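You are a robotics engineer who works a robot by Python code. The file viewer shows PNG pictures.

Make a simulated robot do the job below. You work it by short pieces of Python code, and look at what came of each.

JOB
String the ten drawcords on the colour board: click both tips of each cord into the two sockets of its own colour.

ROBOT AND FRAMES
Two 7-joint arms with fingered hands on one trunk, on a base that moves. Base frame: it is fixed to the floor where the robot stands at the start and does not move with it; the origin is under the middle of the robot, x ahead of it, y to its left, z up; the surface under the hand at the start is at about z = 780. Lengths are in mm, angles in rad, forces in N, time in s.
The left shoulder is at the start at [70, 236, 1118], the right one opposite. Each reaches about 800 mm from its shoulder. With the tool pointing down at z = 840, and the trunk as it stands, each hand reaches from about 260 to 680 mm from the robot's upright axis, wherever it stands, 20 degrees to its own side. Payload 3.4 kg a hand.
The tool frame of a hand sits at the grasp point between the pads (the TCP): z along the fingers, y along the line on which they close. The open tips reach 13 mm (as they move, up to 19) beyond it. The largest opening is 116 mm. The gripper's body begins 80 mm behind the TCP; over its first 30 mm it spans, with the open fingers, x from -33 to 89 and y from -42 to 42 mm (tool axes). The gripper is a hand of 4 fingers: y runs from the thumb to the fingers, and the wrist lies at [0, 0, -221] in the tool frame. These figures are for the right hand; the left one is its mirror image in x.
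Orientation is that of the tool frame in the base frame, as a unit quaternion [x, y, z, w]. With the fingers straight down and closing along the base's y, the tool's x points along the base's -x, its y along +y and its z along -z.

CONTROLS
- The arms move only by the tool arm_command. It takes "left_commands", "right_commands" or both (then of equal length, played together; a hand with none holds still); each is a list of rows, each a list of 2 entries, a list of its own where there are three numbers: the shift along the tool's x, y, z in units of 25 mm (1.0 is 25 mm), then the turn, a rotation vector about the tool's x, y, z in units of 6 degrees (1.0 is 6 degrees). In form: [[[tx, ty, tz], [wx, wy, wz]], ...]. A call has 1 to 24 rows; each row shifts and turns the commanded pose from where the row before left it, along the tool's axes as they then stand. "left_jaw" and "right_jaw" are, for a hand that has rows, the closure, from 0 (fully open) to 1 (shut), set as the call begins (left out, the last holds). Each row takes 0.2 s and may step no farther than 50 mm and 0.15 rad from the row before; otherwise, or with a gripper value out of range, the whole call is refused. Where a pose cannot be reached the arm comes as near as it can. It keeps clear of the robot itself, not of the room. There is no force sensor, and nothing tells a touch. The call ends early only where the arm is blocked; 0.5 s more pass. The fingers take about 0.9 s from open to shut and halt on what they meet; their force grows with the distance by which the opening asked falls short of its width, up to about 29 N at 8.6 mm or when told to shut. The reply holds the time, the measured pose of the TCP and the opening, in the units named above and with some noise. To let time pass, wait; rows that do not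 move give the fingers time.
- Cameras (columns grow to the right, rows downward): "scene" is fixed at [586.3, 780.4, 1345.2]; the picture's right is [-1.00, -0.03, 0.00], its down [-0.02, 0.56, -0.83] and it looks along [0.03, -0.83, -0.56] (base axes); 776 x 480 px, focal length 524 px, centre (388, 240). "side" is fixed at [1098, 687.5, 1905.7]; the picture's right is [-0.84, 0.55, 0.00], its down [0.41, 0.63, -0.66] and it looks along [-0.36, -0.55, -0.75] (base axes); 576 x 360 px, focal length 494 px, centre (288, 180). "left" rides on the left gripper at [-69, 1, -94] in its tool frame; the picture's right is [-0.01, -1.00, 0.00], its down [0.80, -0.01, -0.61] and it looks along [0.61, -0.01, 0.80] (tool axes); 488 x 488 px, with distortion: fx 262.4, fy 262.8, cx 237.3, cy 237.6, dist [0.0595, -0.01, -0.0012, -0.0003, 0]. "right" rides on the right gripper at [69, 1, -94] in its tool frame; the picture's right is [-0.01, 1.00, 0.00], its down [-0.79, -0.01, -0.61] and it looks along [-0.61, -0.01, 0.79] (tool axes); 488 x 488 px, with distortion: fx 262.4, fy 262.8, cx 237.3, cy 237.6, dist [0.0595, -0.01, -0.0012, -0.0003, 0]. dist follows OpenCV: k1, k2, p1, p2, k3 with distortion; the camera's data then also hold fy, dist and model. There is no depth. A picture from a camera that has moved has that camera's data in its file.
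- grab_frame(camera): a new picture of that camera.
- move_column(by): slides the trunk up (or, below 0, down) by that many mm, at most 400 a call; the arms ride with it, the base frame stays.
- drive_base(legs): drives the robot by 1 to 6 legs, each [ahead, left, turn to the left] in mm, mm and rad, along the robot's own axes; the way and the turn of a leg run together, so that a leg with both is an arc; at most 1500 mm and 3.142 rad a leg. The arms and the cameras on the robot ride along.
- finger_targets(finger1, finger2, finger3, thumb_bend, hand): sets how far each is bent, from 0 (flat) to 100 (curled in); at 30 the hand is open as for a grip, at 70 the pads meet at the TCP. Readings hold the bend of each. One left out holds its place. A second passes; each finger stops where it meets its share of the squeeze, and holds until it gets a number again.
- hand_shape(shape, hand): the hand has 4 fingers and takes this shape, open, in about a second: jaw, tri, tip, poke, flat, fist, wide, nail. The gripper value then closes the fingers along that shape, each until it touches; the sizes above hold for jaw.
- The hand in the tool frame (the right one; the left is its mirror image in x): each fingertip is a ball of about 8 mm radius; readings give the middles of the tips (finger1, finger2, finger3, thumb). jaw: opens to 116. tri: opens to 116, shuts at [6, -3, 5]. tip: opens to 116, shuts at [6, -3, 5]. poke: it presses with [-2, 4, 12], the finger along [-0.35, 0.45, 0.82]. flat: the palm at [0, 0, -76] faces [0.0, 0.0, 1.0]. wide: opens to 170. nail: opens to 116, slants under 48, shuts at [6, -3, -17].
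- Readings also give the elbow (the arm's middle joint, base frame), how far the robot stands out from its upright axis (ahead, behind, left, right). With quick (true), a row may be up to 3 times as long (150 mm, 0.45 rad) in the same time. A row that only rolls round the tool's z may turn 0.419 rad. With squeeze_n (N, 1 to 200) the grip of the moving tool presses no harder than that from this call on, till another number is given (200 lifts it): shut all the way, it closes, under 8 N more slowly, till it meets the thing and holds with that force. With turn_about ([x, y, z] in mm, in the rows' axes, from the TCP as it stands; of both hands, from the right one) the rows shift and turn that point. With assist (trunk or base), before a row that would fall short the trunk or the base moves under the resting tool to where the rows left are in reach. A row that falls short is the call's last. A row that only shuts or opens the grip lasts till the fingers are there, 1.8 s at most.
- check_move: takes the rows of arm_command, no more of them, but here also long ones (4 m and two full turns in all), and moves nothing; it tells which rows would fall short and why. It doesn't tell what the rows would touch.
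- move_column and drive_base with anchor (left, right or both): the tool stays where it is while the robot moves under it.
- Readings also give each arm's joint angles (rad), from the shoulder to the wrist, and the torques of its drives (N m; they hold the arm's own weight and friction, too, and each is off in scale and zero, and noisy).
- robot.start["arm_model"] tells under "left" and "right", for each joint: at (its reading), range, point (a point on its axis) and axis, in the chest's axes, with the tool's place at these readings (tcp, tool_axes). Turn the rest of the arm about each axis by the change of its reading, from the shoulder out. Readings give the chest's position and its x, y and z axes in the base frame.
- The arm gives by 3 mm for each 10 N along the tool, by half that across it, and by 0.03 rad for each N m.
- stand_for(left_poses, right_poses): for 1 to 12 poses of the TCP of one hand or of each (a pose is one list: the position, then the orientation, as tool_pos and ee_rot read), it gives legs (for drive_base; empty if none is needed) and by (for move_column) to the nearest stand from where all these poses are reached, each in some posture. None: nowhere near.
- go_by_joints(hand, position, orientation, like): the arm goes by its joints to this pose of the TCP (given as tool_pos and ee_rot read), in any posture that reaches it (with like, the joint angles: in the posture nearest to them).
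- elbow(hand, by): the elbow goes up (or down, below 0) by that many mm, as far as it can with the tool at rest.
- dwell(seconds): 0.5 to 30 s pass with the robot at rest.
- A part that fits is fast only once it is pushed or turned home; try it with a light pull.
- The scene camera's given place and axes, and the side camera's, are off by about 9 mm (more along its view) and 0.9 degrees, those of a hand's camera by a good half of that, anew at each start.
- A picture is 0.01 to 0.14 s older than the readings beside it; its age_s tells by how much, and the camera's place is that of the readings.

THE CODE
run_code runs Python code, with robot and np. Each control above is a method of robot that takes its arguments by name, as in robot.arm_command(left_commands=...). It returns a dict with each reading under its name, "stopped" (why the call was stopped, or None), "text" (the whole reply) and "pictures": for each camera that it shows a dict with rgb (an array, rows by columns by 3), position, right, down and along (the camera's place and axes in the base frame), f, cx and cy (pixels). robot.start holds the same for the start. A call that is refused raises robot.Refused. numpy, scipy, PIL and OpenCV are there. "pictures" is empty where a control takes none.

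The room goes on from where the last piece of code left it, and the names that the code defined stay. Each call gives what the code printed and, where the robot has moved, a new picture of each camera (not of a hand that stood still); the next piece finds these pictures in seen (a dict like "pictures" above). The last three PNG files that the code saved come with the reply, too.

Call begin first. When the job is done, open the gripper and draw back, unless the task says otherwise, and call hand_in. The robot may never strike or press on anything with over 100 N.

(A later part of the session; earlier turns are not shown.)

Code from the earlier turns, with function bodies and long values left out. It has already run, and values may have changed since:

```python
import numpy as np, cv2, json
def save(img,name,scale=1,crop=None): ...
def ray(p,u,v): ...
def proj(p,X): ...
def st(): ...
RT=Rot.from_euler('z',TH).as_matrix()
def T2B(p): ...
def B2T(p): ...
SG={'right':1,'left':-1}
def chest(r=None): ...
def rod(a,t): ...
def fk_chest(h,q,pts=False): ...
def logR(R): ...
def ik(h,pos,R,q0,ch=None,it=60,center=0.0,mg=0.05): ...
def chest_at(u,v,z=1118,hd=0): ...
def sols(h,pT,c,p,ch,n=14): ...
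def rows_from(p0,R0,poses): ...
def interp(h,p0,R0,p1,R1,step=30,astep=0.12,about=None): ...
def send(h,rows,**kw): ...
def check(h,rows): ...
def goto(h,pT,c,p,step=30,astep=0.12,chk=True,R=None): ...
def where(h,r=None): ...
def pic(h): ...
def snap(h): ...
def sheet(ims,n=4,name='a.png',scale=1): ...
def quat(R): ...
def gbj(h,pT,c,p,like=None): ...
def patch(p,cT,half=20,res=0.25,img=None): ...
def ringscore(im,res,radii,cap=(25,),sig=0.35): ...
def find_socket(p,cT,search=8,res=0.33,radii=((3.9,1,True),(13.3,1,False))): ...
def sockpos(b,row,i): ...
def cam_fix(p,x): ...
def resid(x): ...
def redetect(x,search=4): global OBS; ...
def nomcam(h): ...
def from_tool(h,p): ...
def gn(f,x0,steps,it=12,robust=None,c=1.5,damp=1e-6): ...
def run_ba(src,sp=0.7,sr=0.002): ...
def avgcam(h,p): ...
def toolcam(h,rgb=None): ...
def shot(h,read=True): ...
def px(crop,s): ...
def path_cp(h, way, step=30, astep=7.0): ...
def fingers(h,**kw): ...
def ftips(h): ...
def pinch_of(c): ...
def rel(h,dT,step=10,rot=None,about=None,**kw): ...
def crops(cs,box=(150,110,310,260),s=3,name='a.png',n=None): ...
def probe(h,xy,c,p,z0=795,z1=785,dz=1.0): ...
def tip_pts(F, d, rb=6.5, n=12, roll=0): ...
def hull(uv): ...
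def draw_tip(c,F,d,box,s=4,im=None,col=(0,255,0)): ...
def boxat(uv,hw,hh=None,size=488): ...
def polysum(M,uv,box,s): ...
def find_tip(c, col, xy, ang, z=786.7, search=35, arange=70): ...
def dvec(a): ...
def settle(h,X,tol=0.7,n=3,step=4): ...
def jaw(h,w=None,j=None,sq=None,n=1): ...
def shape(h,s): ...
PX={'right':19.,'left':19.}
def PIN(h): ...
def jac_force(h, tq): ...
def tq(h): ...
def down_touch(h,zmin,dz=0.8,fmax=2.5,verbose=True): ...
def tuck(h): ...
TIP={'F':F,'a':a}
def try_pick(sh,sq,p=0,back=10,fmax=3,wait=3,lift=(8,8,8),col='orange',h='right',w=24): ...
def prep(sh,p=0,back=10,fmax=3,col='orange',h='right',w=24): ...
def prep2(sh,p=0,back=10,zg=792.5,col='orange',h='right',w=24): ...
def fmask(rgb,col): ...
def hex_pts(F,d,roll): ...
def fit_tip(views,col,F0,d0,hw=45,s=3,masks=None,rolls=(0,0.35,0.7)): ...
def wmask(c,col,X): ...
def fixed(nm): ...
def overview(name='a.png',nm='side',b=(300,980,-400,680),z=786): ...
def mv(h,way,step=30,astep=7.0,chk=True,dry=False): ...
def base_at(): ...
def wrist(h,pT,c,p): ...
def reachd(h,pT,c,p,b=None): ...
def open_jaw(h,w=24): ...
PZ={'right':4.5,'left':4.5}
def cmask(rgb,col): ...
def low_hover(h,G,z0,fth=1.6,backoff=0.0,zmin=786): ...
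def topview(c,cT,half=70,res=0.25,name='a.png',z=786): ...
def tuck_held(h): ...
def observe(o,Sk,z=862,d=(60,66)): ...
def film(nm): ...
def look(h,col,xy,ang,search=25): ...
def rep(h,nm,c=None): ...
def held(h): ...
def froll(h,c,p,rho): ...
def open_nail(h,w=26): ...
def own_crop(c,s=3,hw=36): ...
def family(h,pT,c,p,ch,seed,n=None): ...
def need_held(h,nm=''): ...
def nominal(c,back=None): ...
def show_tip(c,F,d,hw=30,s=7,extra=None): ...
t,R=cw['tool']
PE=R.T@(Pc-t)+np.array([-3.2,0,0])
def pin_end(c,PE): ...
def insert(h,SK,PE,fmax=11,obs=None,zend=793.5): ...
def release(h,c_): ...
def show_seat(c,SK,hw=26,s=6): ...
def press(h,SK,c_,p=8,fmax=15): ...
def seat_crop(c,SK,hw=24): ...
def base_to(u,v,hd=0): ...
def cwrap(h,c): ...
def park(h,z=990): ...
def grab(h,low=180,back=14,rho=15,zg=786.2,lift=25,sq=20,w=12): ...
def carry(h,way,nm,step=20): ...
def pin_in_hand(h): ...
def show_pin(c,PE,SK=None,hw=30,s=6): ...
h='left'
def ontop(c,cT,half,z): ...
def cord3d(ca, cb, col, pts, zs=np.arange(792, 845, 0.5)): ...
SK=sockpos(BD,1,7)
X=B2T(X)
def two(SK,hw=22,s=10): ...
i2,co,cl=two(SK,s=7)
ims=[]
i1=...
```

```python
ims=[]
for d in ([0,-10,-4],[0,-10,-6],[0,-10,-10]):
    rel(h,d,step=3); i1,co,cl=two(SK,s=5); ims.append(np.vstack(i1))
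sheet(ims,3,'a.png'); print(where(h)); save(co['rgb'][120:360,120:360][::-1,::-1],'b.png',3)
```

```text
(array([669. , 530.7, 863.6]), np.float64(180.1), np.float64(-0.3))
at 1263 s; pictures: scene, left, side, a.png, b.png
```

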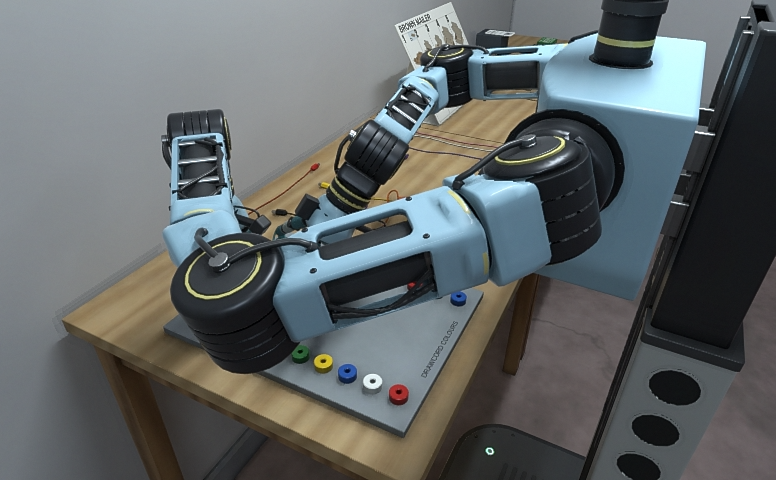

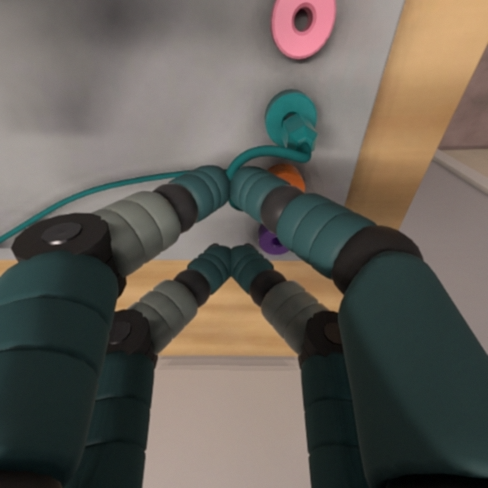

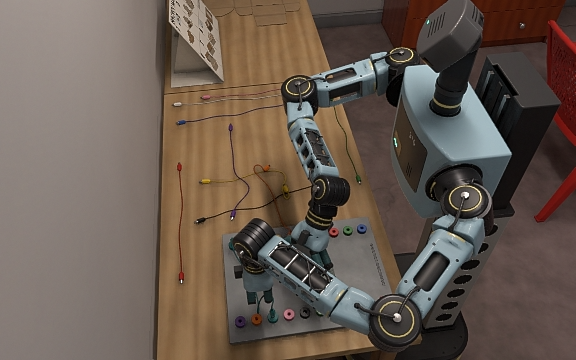

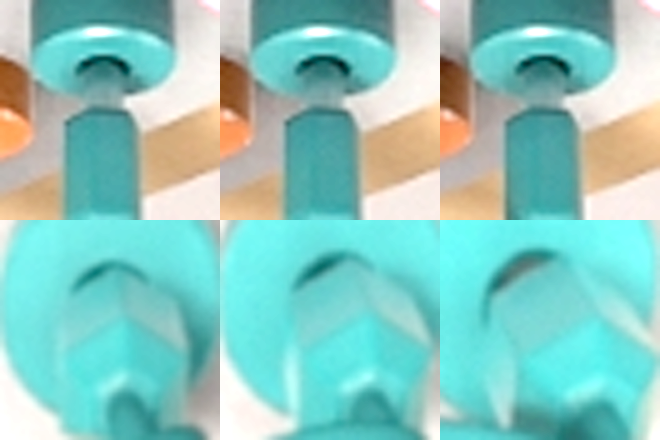

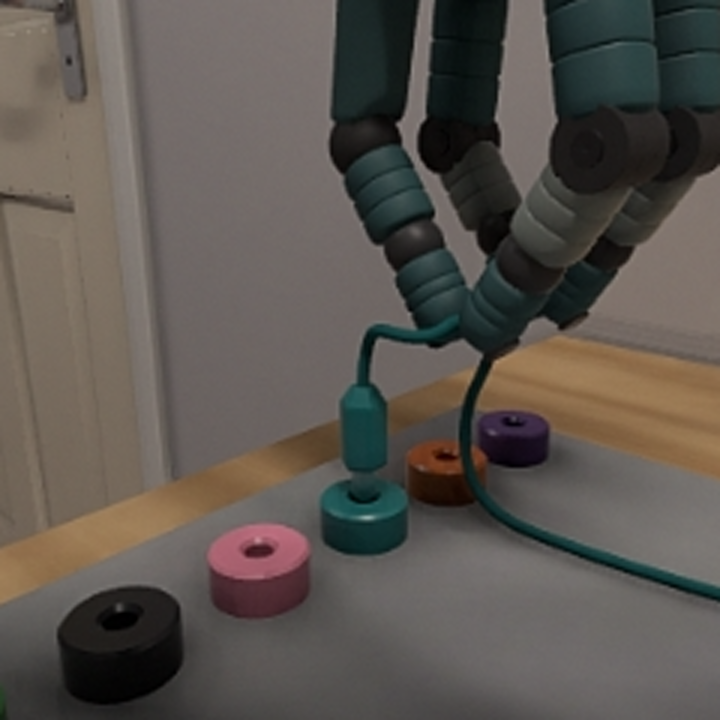

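```python
rel(h,[0,-4,-18],step=3); jaw(h,24,sq=200); st(); rel(h,[0,0,50],step=8)
i1,co,cl=two(SK,s=5); save(co['rgb'][120:360,120:360][::-1,::-1],'b.png',3)
print(mv(h,[(SK+[0,-10,95],270,8)],dry=True))
```

```text
True
at 1269 s; pictures: scene, left, side, b.png
```

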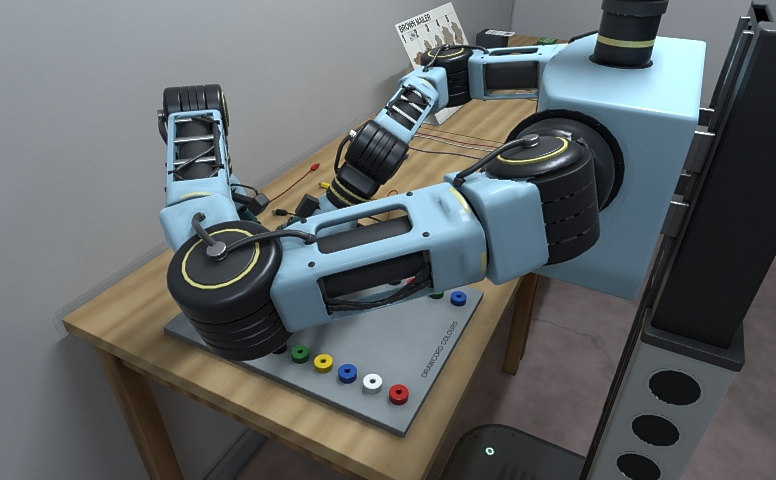

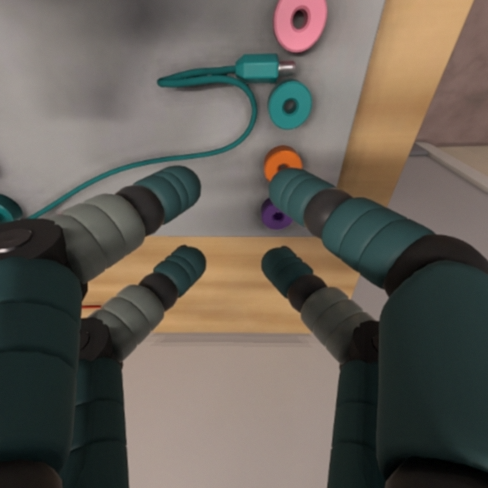

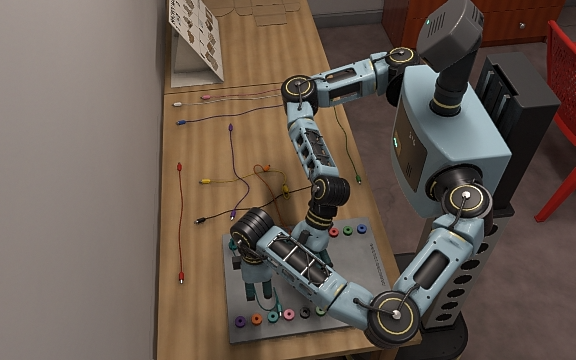

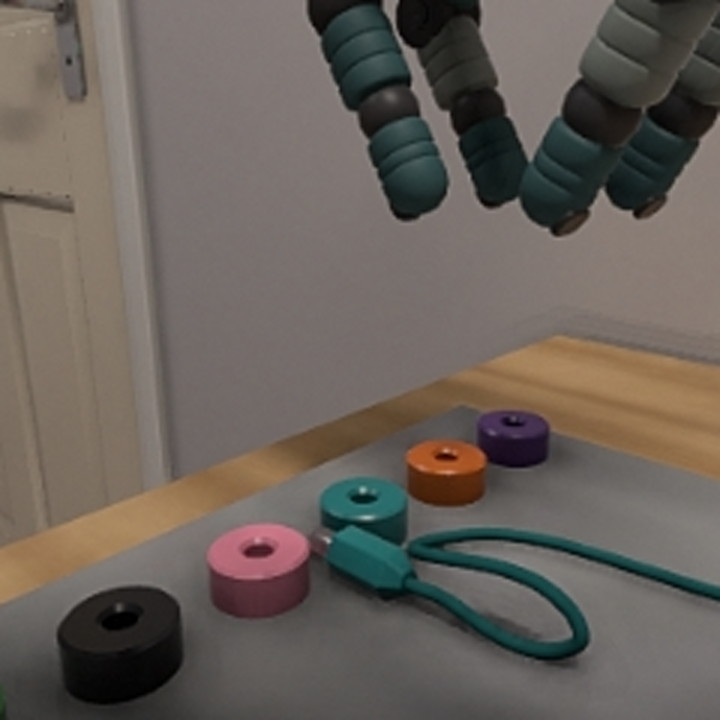

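```python
topview(cl,(655,520),half=60,z=798,name='a.png')
print(cord3d(cl,co,'teal',[(175,83),(190,82),(205,80),(222,80),(240,85),(250,98),(254,115),(248,132),(235,145),(210,153)]).round(1))
print(B2T(cl['position']))
```

```text
[[650.1 492.2 804.9   0.9]
 [649.6 500.7 803.9   0.9]
 [648.6 509.3 802.5   0.8]
 [647.7 519.5 807.9   1. ]
 [651.2 529.7 798.9   0.9]
 [657.8 536.  799.1   0.9]
 [668.3 539.2 794.5   1. ]
 [678.5 535.7 795.6   0.7]
 [687.3 526.9 795.5   0.7]
 [692.8 509.3 796.8   0.7]]
[625.857 529.624 981.526]
at 1269 s; pictures: a.png
```

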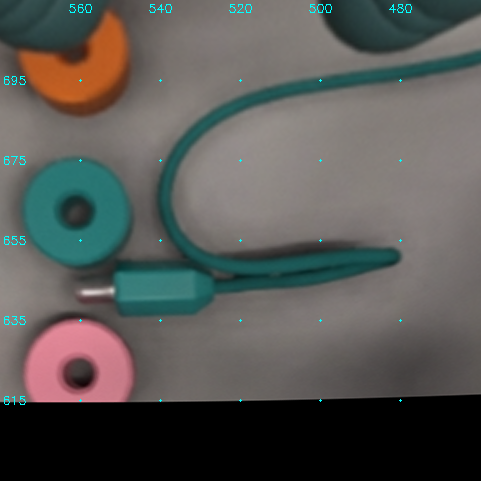

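```python
for bx,by in [(420,553),(460,562),(500,572),(540,588),(570,610),(585,635),(540,653),(500,643),(470,622),(440,597),(415,583)]:
    o,r=ray(co,359.5-bx/3,359.5-by/3); o=B2T(o); r=RT.T@r
    uu=648.5 if by<640 and (bx>450 or by<560) and not (bx==470) else 645.5
    print(bx,by,(o+r*(uu-o[0])/r[0]).round(1))
```

```text
420 553 [648.5 525.5 807.2]
460 562 [648.5 513.1 809.9]
500 572 [648.5 501.8 812.2]
540 588 [648.5 491.4 812.8]
570 610 [648.5 484.  810.9]
585 635 [648.5 480.2 806.8]
540 653 [645.5 488.7 799.4]
500 643 [645.5 499.  796.6]
470 622 [645.5 507.5 797.8]
440 597 [645.5 516.5 800.3]
415 583 [645.5 524.5 800.5]
at 1269 s; pictures: none, as the robot has not moved
```

```python
rel('right',[-60,-30,10],step=15)
PX[h]=-19.; mv(h,[((648.5,500,880),270,0),((648.5,500,830),270,0)],step=15); c=settle(h,[648.5,499,811],tol=0.8); TIP['t0']=tq(h); ca=rep(h,'at',c)
jaw(h,j=1,sq=15); st(); cb=rep(h,'shut')
rel(h,[0,0,30],step=5); cc=shot(h); rep(h,'up',cc)
crops([ca,cb,cc],box=(140,100,340,300),s=2); co=shot('right',read=False); save(co['rgb'][120:360,120:360][::-1,::-1],'b.png',3)
```

```text
at [648.7 498.5 810.5] [[18.7, 19.9, 4.6], [18.9, -20.3, 5.0]] [0. 0. 0.]
   shut [648.7 498.5 810.4] [[19.1, 6.3, 5.6], [19.0, -5.5, 5.9]] [ 0.  -0.1 -0.1]
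   up [649.1 499.2 841.5] [[19.1, 6.3, 5.6], [19.0, -5.5, 5.9]] [-0.  0.  0.]
at 1283 s; pictures: scene, right, left, side, a.png, b.png
```

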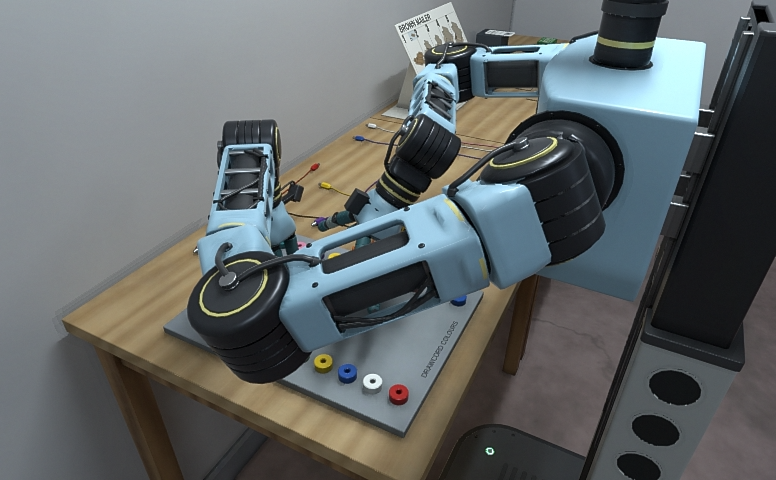

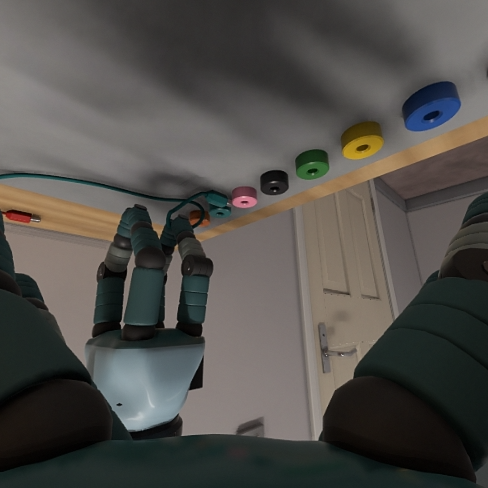

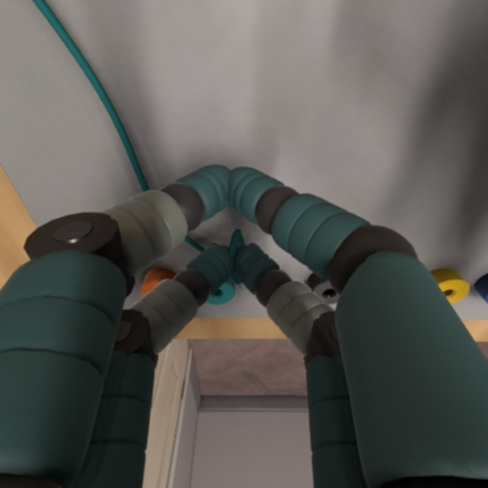

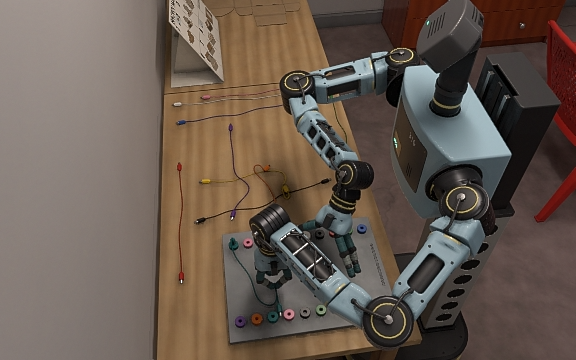

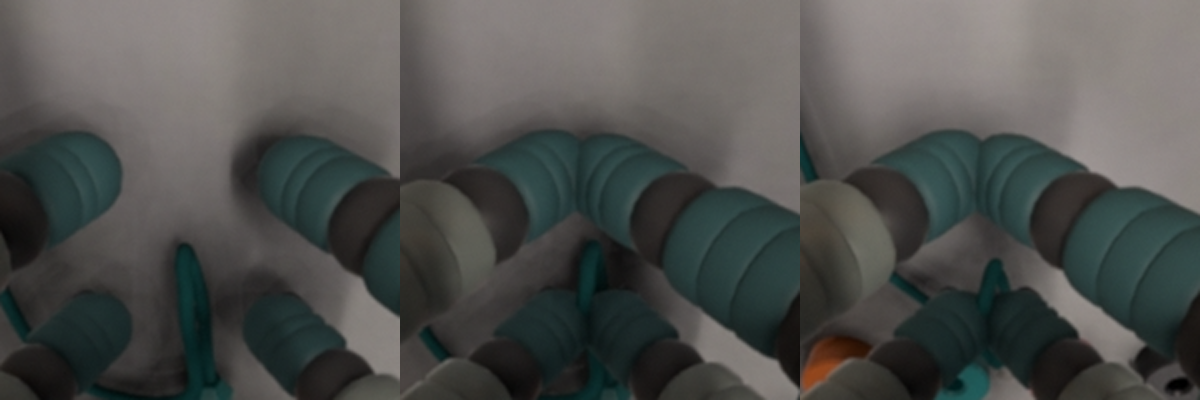

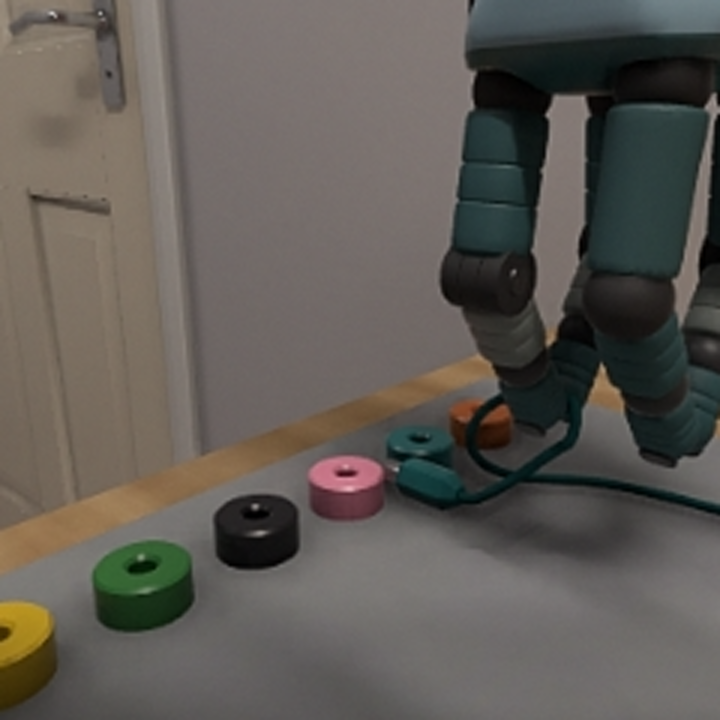

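```python
rel('right',[-40,-60,30],step=15)
rel(h,[0,-25,20],step=5); rel(h,[0,-50,0],step=5); cc=shot(h); co=shot('right',read=False); save(co['rgb'][100:340,80:320][::-1,::-1],'b.png',3); print(where(h))
```

```text
(array([649.1, 424.2, 860.9]), np.float64(270.2), np.float64(0.1))
at 1292 s; pictures: scene, right, left, side, b.png
```

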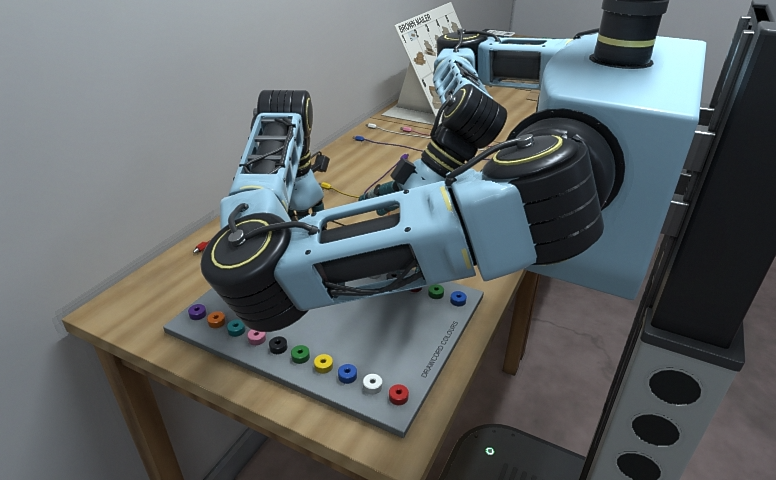

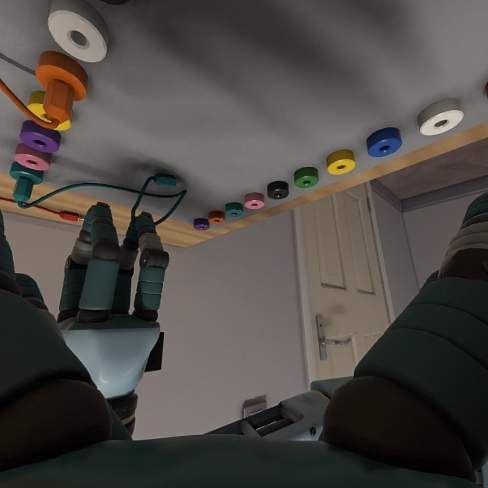

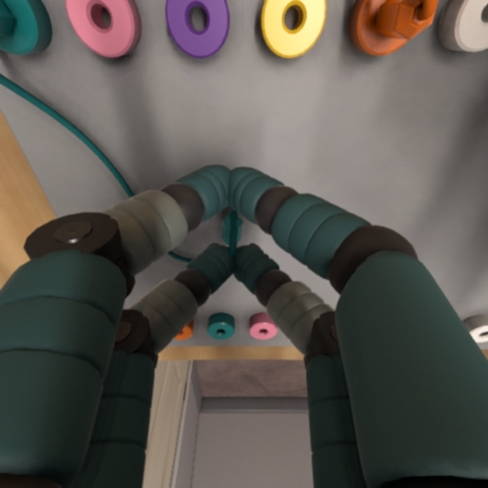

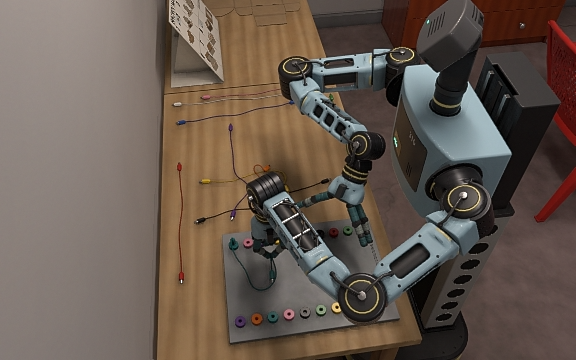

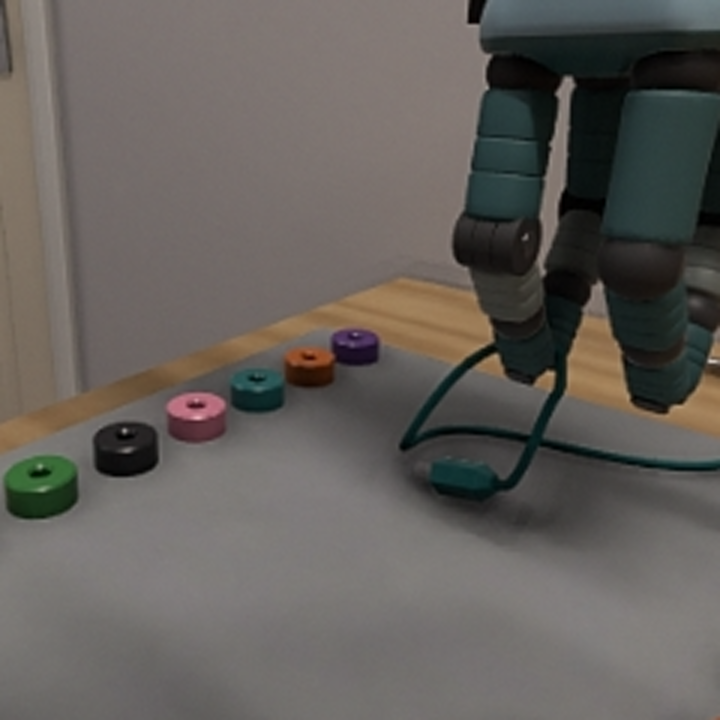

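```python
rel(h,[25,-15,-20],step=5); rel(h,[10,0,-20],step=5); jaw(h,30,sq=200); st(); rel(h,[0,0,60],step=10)
PX[h]=19.; mv(h,[((650,440,880),270,0)])
cl=shot(h); co=shot('right',read=False); save(co['rgb'][100:340,80:320][::-1,::-1],'b.png',3); topview(cl,(660,460),half=80,z=798,res=0.3,name='a.png')
```

```text
at 1303 s; pictures: scene, left, side, b.png, a.png
```

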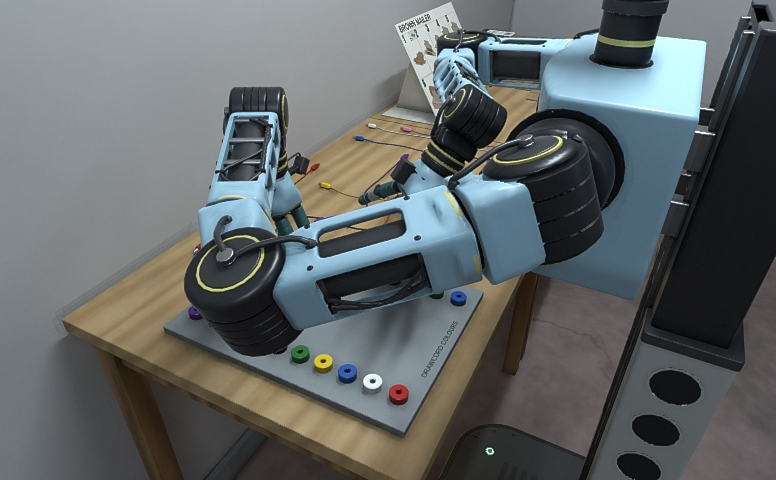

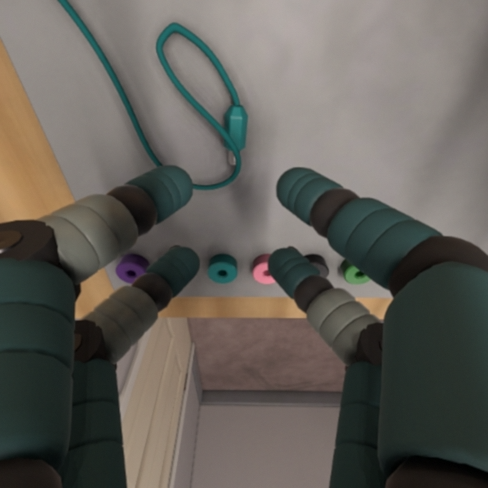

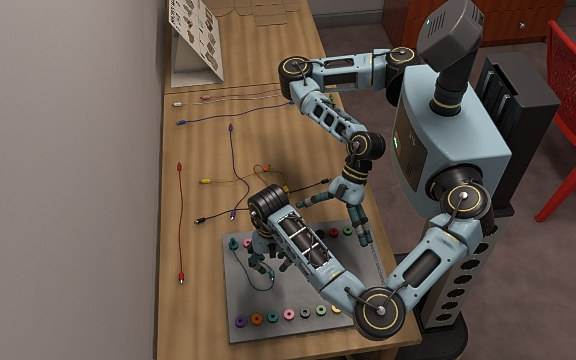

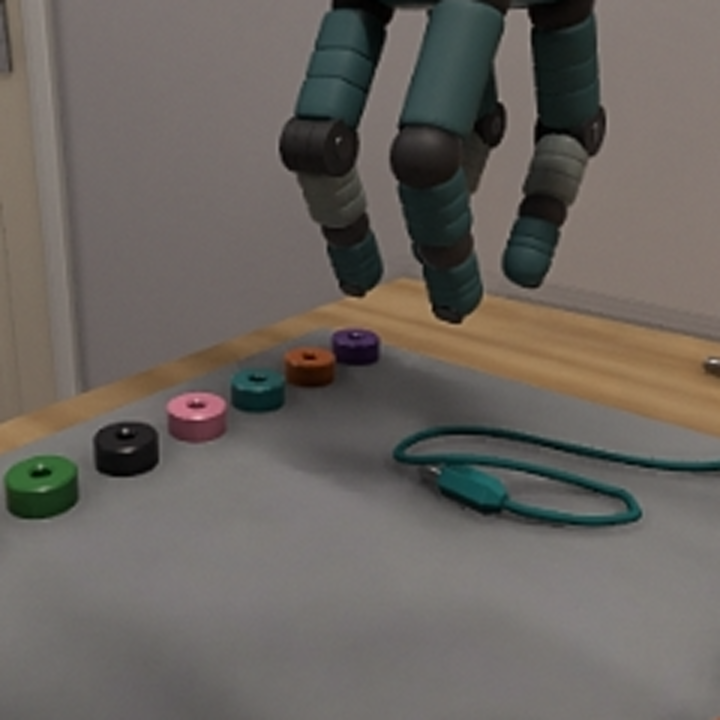

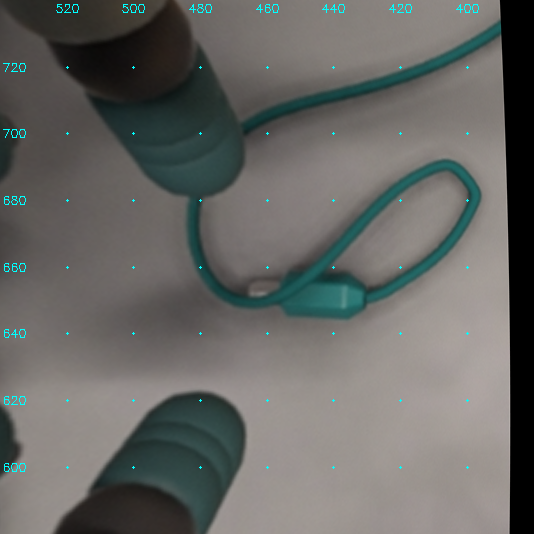

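```python
print(mv(h,[((650,430,890),180,0),((650,430,870),100,0)],dry=True))
mv(h,[((650,430,890),180,0),((652,425,850),100,-5)])
cl=shot(h); co=shot('right',read=False); topview(cl,(655,440),half=40,z=798,res=0.15,name='a.png')
```

```text
True
at 1310 s; pictures: scene, left, side, a.png
```

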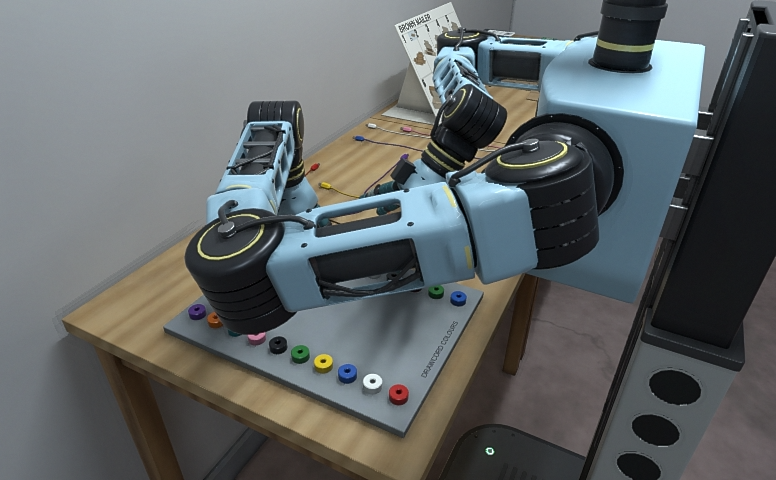

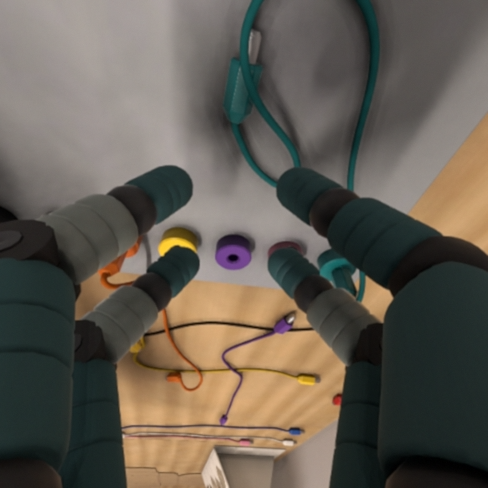

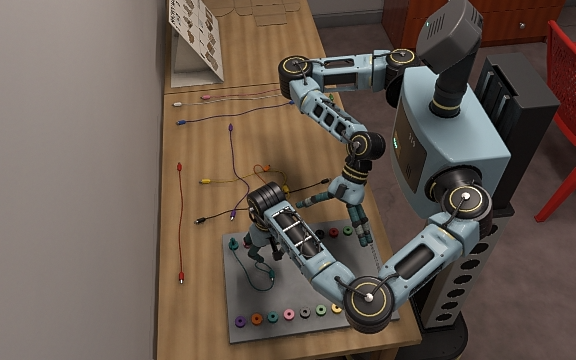

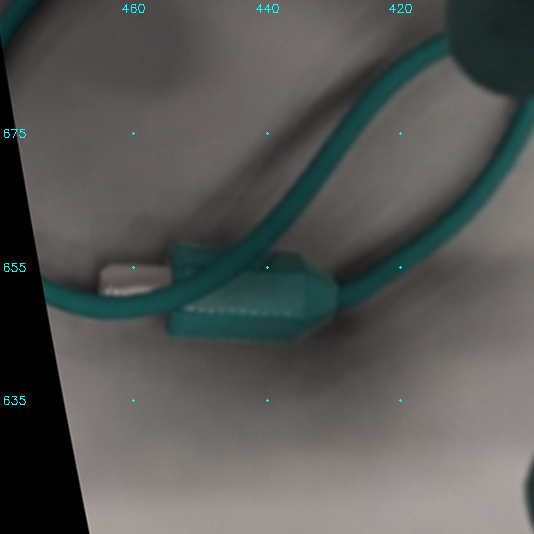

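```python
jaw(h,12,sq=200); st()
G=np.array([652.8,423.8,0]); mv(h,[(G+[0,0,815],100,-5)],step=10); c=settle(h,G+[0,0,804],tol=0.6); TIP['t0']=tq(h); rep(h,'at',c)
for k in range(7):
    rel(h,[0,0,-0.9]); c=shot(h); rep(h,'dn',c)
    if jac_force(h,tq(h)-TIP['t0'])[2]>2.0: break
ca=c; co=shot('right',read=False)
crops([ca],box=(160,90,310,240),s=4); save(co['rgb'][130:230,110:210][::-1,::-1],'b.png',6)
```

```text
at [652.2 423.5 803.8] [[-18.8, 13.7, 4.3], [-17.8, -13.6, 3.6]] [0. 0. 0.]
   dn [653.1 423.8 803.6] [[-19.7, 14.0, 3.9], [-17.8, -13.6, 3.6]] [-0.3  0.3  1.1]
   dn [652.8 423.8 803.4] [[-19.7, 14.0, 3.9], [-17.8, -13.6, 3.6]] [-0.6  0.3  3.6]
at 1318 s; pictures: scene, left, side, a.png, b.png
```

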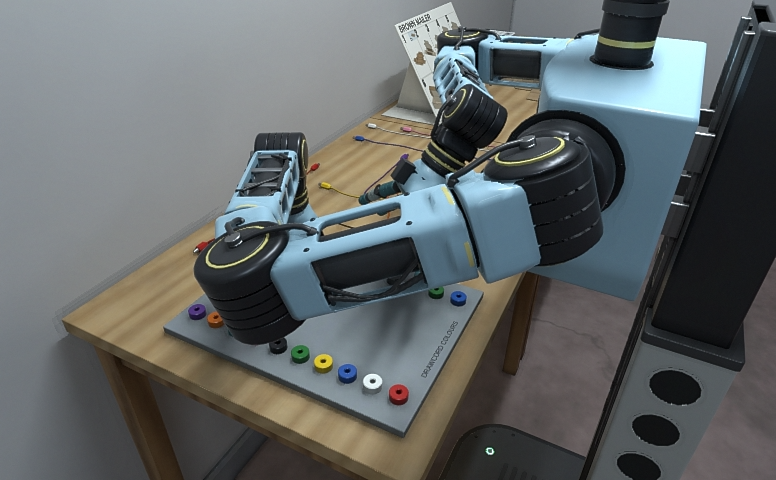

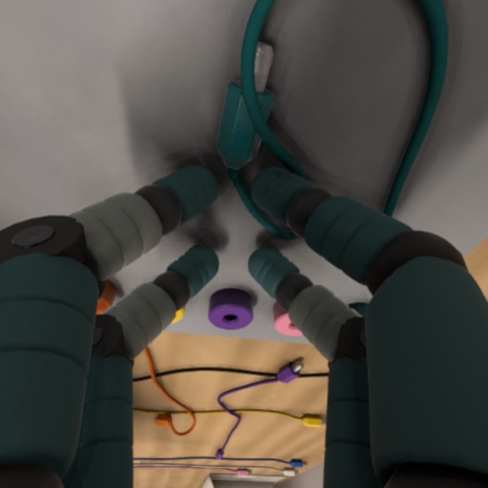

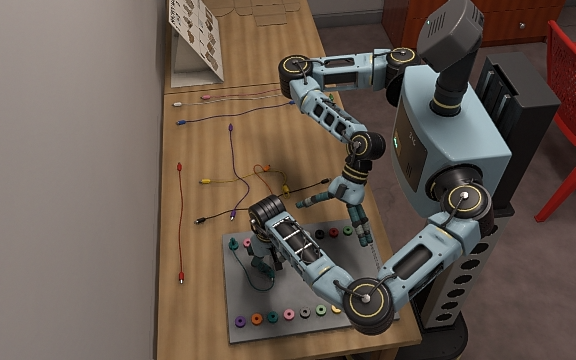

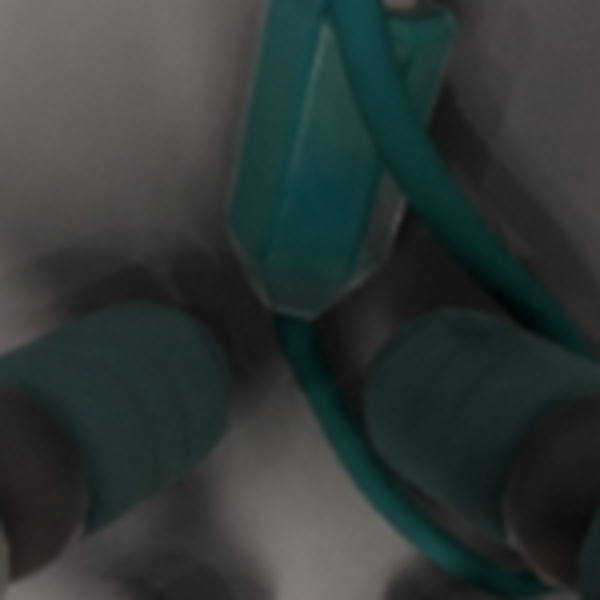

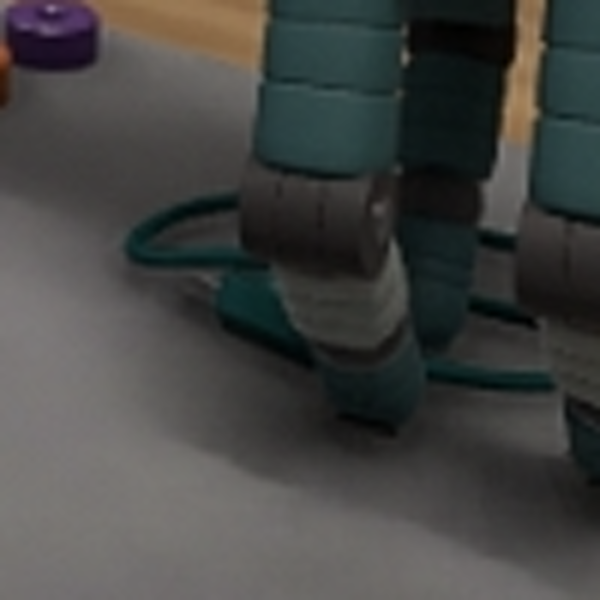

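```python
rel(h,[0,0,1.2]); jaw(h,j=1,sq=15); st(); cb=rep(h,'shut'); c1=shot('right',read=False)
rel(h,[0,0,8],step=3); cc=shot(h); rep(h,'up',cc); c2=shot('right',read=False)
crops([cb,cc],box=(160,90,310,240),s=4); sheet([cv2.resize(c['rgb'][130:230,110:210][::-1,::-1],None,fx=5,fy=5,interpolation=cv2.INTER_CUBIC) for c in (c1,c2)],2,'b.png')
```

```text
shut [651.6 423.3 804.2] [[-19.0, 6.8, 5.5], [-18.4, -3.8, 5.5]] [-1.5  0.   3.9]
   up [652.8 424.4 811.2] [[-19.7, 5.6, 5.4], [-17.7, -4.5, 4.0]] [ 0.  0. -0.]
at 1322 s; pictures: scene, left, side, a.png, b.png
```

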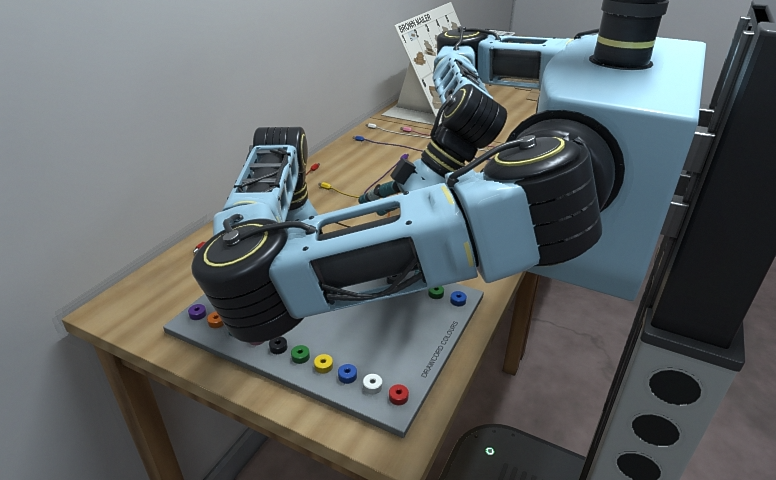

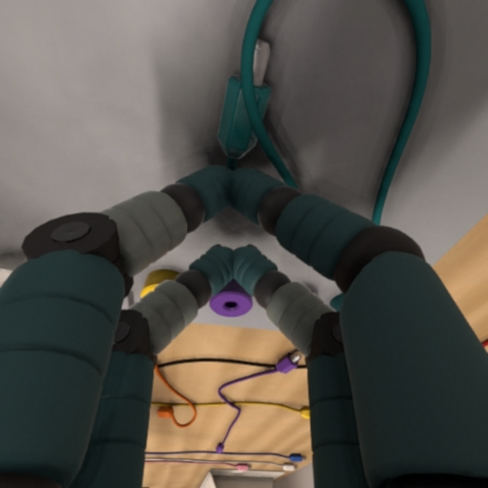

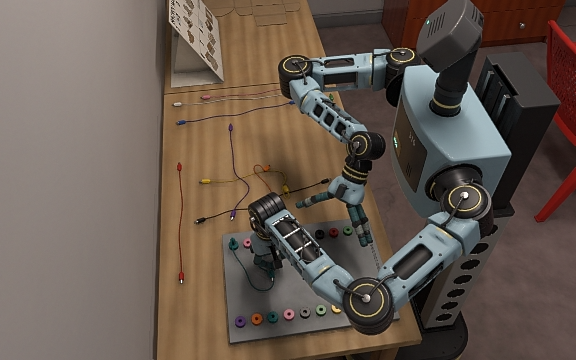

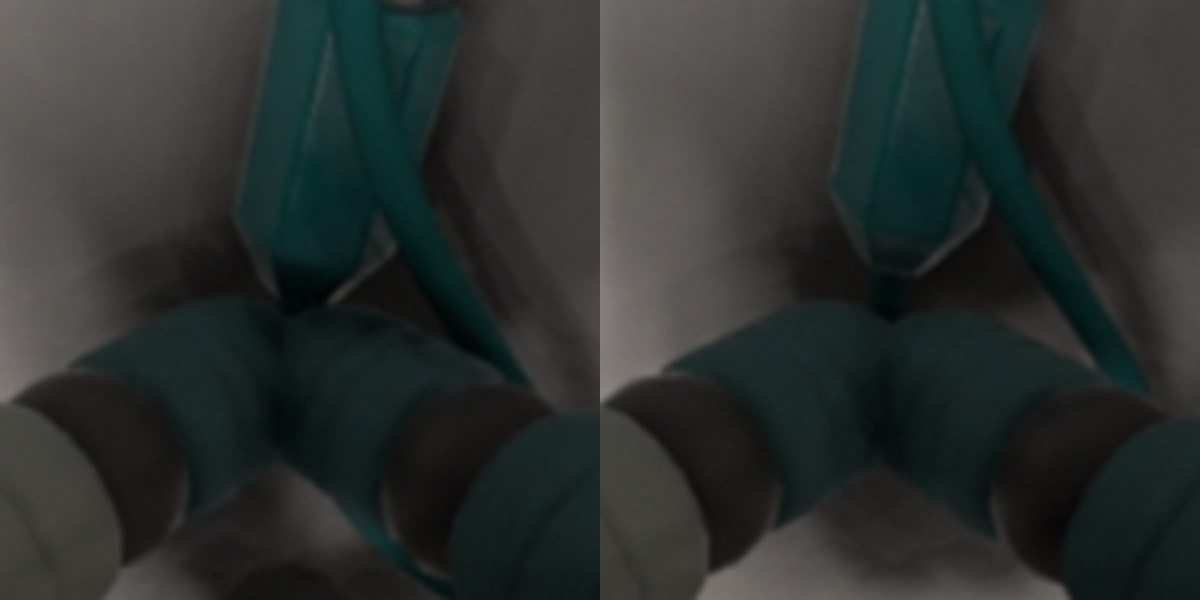

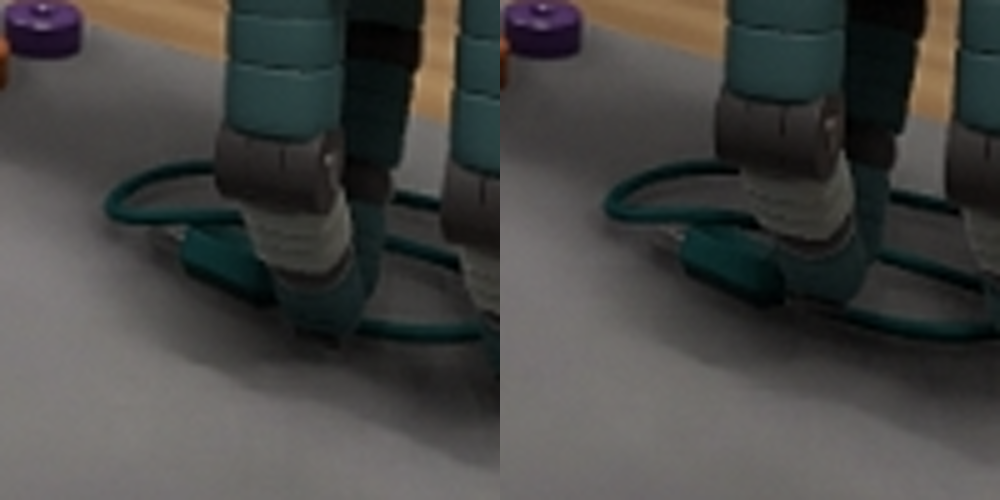

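```python
rel(h,[0,0,30],step=10); PX[h]=-19.
mv(h,[((625,474,835),90,15)],step=15); c=settle(h,[625,474,805.5],tol=0.6); TIP['t0']=tq(h); rep(h,'at',c)
rel(h,[70,0,0],step=5); rep(h,'swept'); rel(h,[-8,0,45],step=10)
PX[h]=19.; mv(h,[((650,450,890),180,0),((650,460,880),268,0)]); open_nail(h,26); mv(h,[((651,462,857),268,0)])
cl=shot(h); topview(cl,(660,450),half=60,z=798,res=0.25,name='a.png')
```

```text
at [625.1 472.8 806.6] [[19.5, 4.7, 5.1], [18.5, -4.9, 5.4]] [0. 0. 0.]
   swept [695.8 472.6 805.3] [[19.3, 6.0, 6.0], [19.0, -3.8, 5.6]] [-1.   0.4 -0.7]
at 1351 s; pictures: scene, left, side, a.png
```

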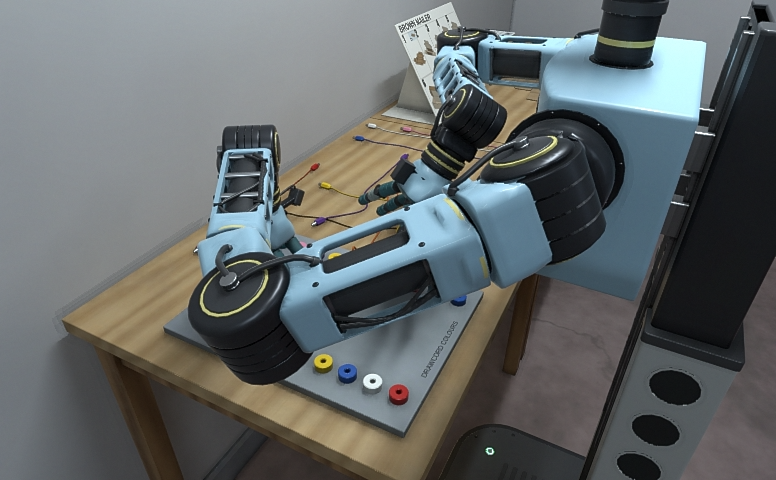

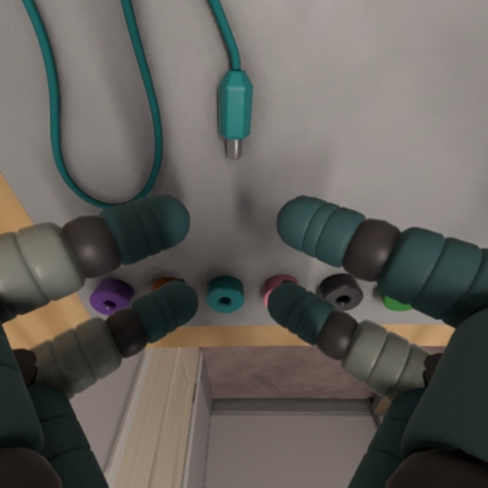

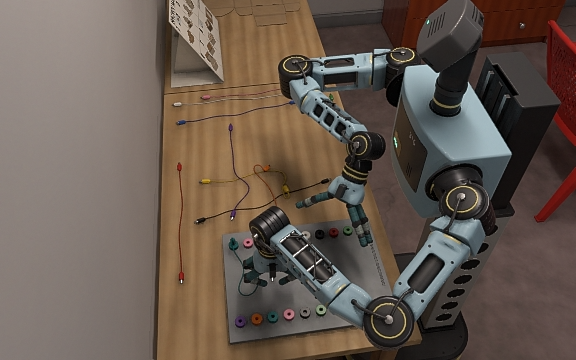

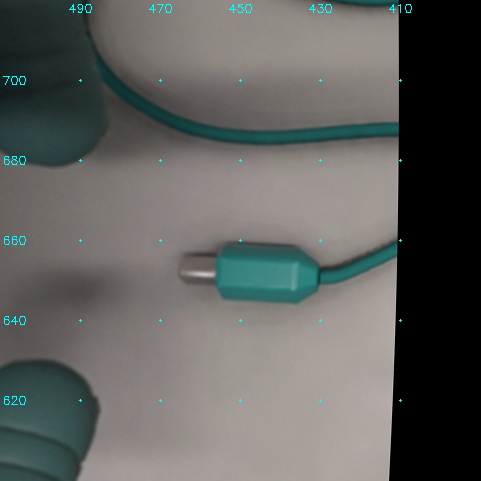

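```python
F,a,s_,im=find_tip(cl,'teal',(652,445),87,z=798.2,search=12,arange=14); print(F,a,s_); save(im,'a.png')
TIP.update(F=F,a=a,col='teal',h=h,im=im,c=cl)
PX[h]=-19.;PZ[h]=-9.
print(reachd(h,SK+[0,0,40],270,83), base_at())
print(mv(h,[((650,450,880),270,0),((655,520,890),270,45),((SK[0],SK[1],870),270,83),((SK[0],SK[1],820),270,83)],dry=True))
PX[h]=19.;PZ[h]=-17.5
```

```text
[651.791 454.215 798.2  ] 87.7406486129079 0.90627810524943
519.1883471533463 (array([184.981, 304.471]), 0.0050000000000000044)
True
at 1351 s; pictures: scene, side, a.png
```

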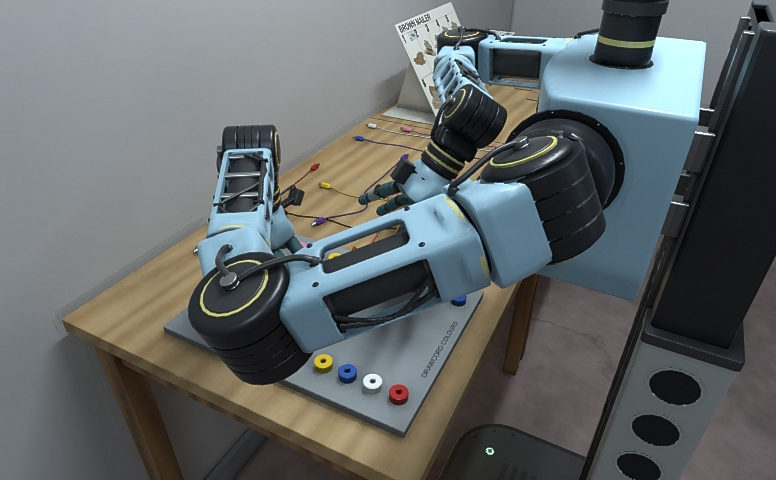

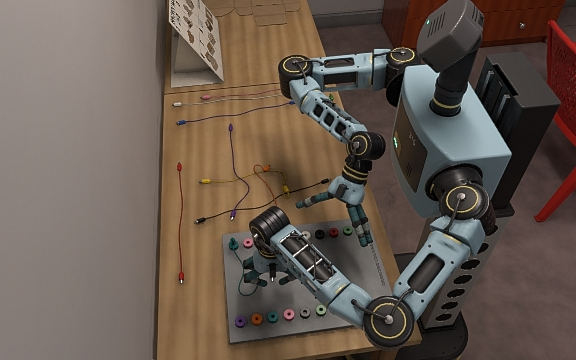

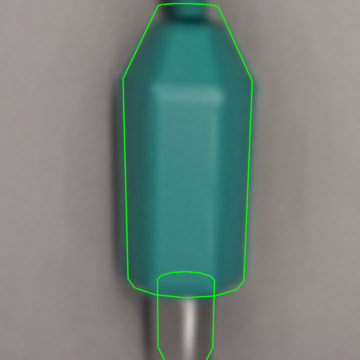

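```python
c2=grab(h,low=180,zg=797.8)
carry(h,[((650,450,880),270,0)],'up')
carry(h,[((655,520,890),270,45)],'45')
carry(h,[((SK[0],SK[1],870),270,83),((SK[0],SK[1],845),270,83)],'level')
PE=pin_in_hand(h); c=TIP['views'][-1]
observe('right',SK,z=862,d=(75,82)); co=shot('right'); c=shot(h,read=False)
t,R=c['tool']; d=B2T(R@np.array([-SG[h],0,0.])); X=pin_end(c,PE); print(X,d)
sheet([show_pin(c,PE,SK),show_tip(co,X-10*d,d,30,6,SK)],2,'b.png')
```

```text
at [650.9 441.  797.2] [[18.6, 13.2, -18.1], [18.3, -14.4, -18.0]] [ 0.3 -0.1 -0.8]
   shut [650.1 440.  798.6] [[19.0, 9.9, -16.6], [18.4, -9.5, -17.9]] [-0.7  0.1  1.7]
  held lift 8.8 elbow z 1018
  held up 8.8 elbow z 1037
  held 45 8.4 elbow z 1022
  held level 5.5 elbow z 964
Traceback (most recent call last):
  File "code116", line 4, in <module>
    carry(h,[((SK[0],SK[1],870),270,83),((SK[0],SK[1],845),270,83)],'level')
    ~~~~~^^^^^^^^^^^^^^^^^^^^^^^^^^^^^^^^^^^^^^^^^^^^^^^^^^^^^^^^^^^^^^^^^^^
  File "code89", line 14, in carry
    mv(h,way,step=step); need_held(h,nm); TIP['views'].append(shot(h))
                         ~~~~~~~~~^^^^^^
  File "code81", line 4, in need_held
    if y<7.3: raise RuntimeError('tip lost at '+nm)
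              ^^^^^^^^^^^^^^^^^^^^^^^^^^^^^^^^^^^^^
RuntimeError: tip lost at level
at 1377 s; pictures: scene, left, side, a.png
```

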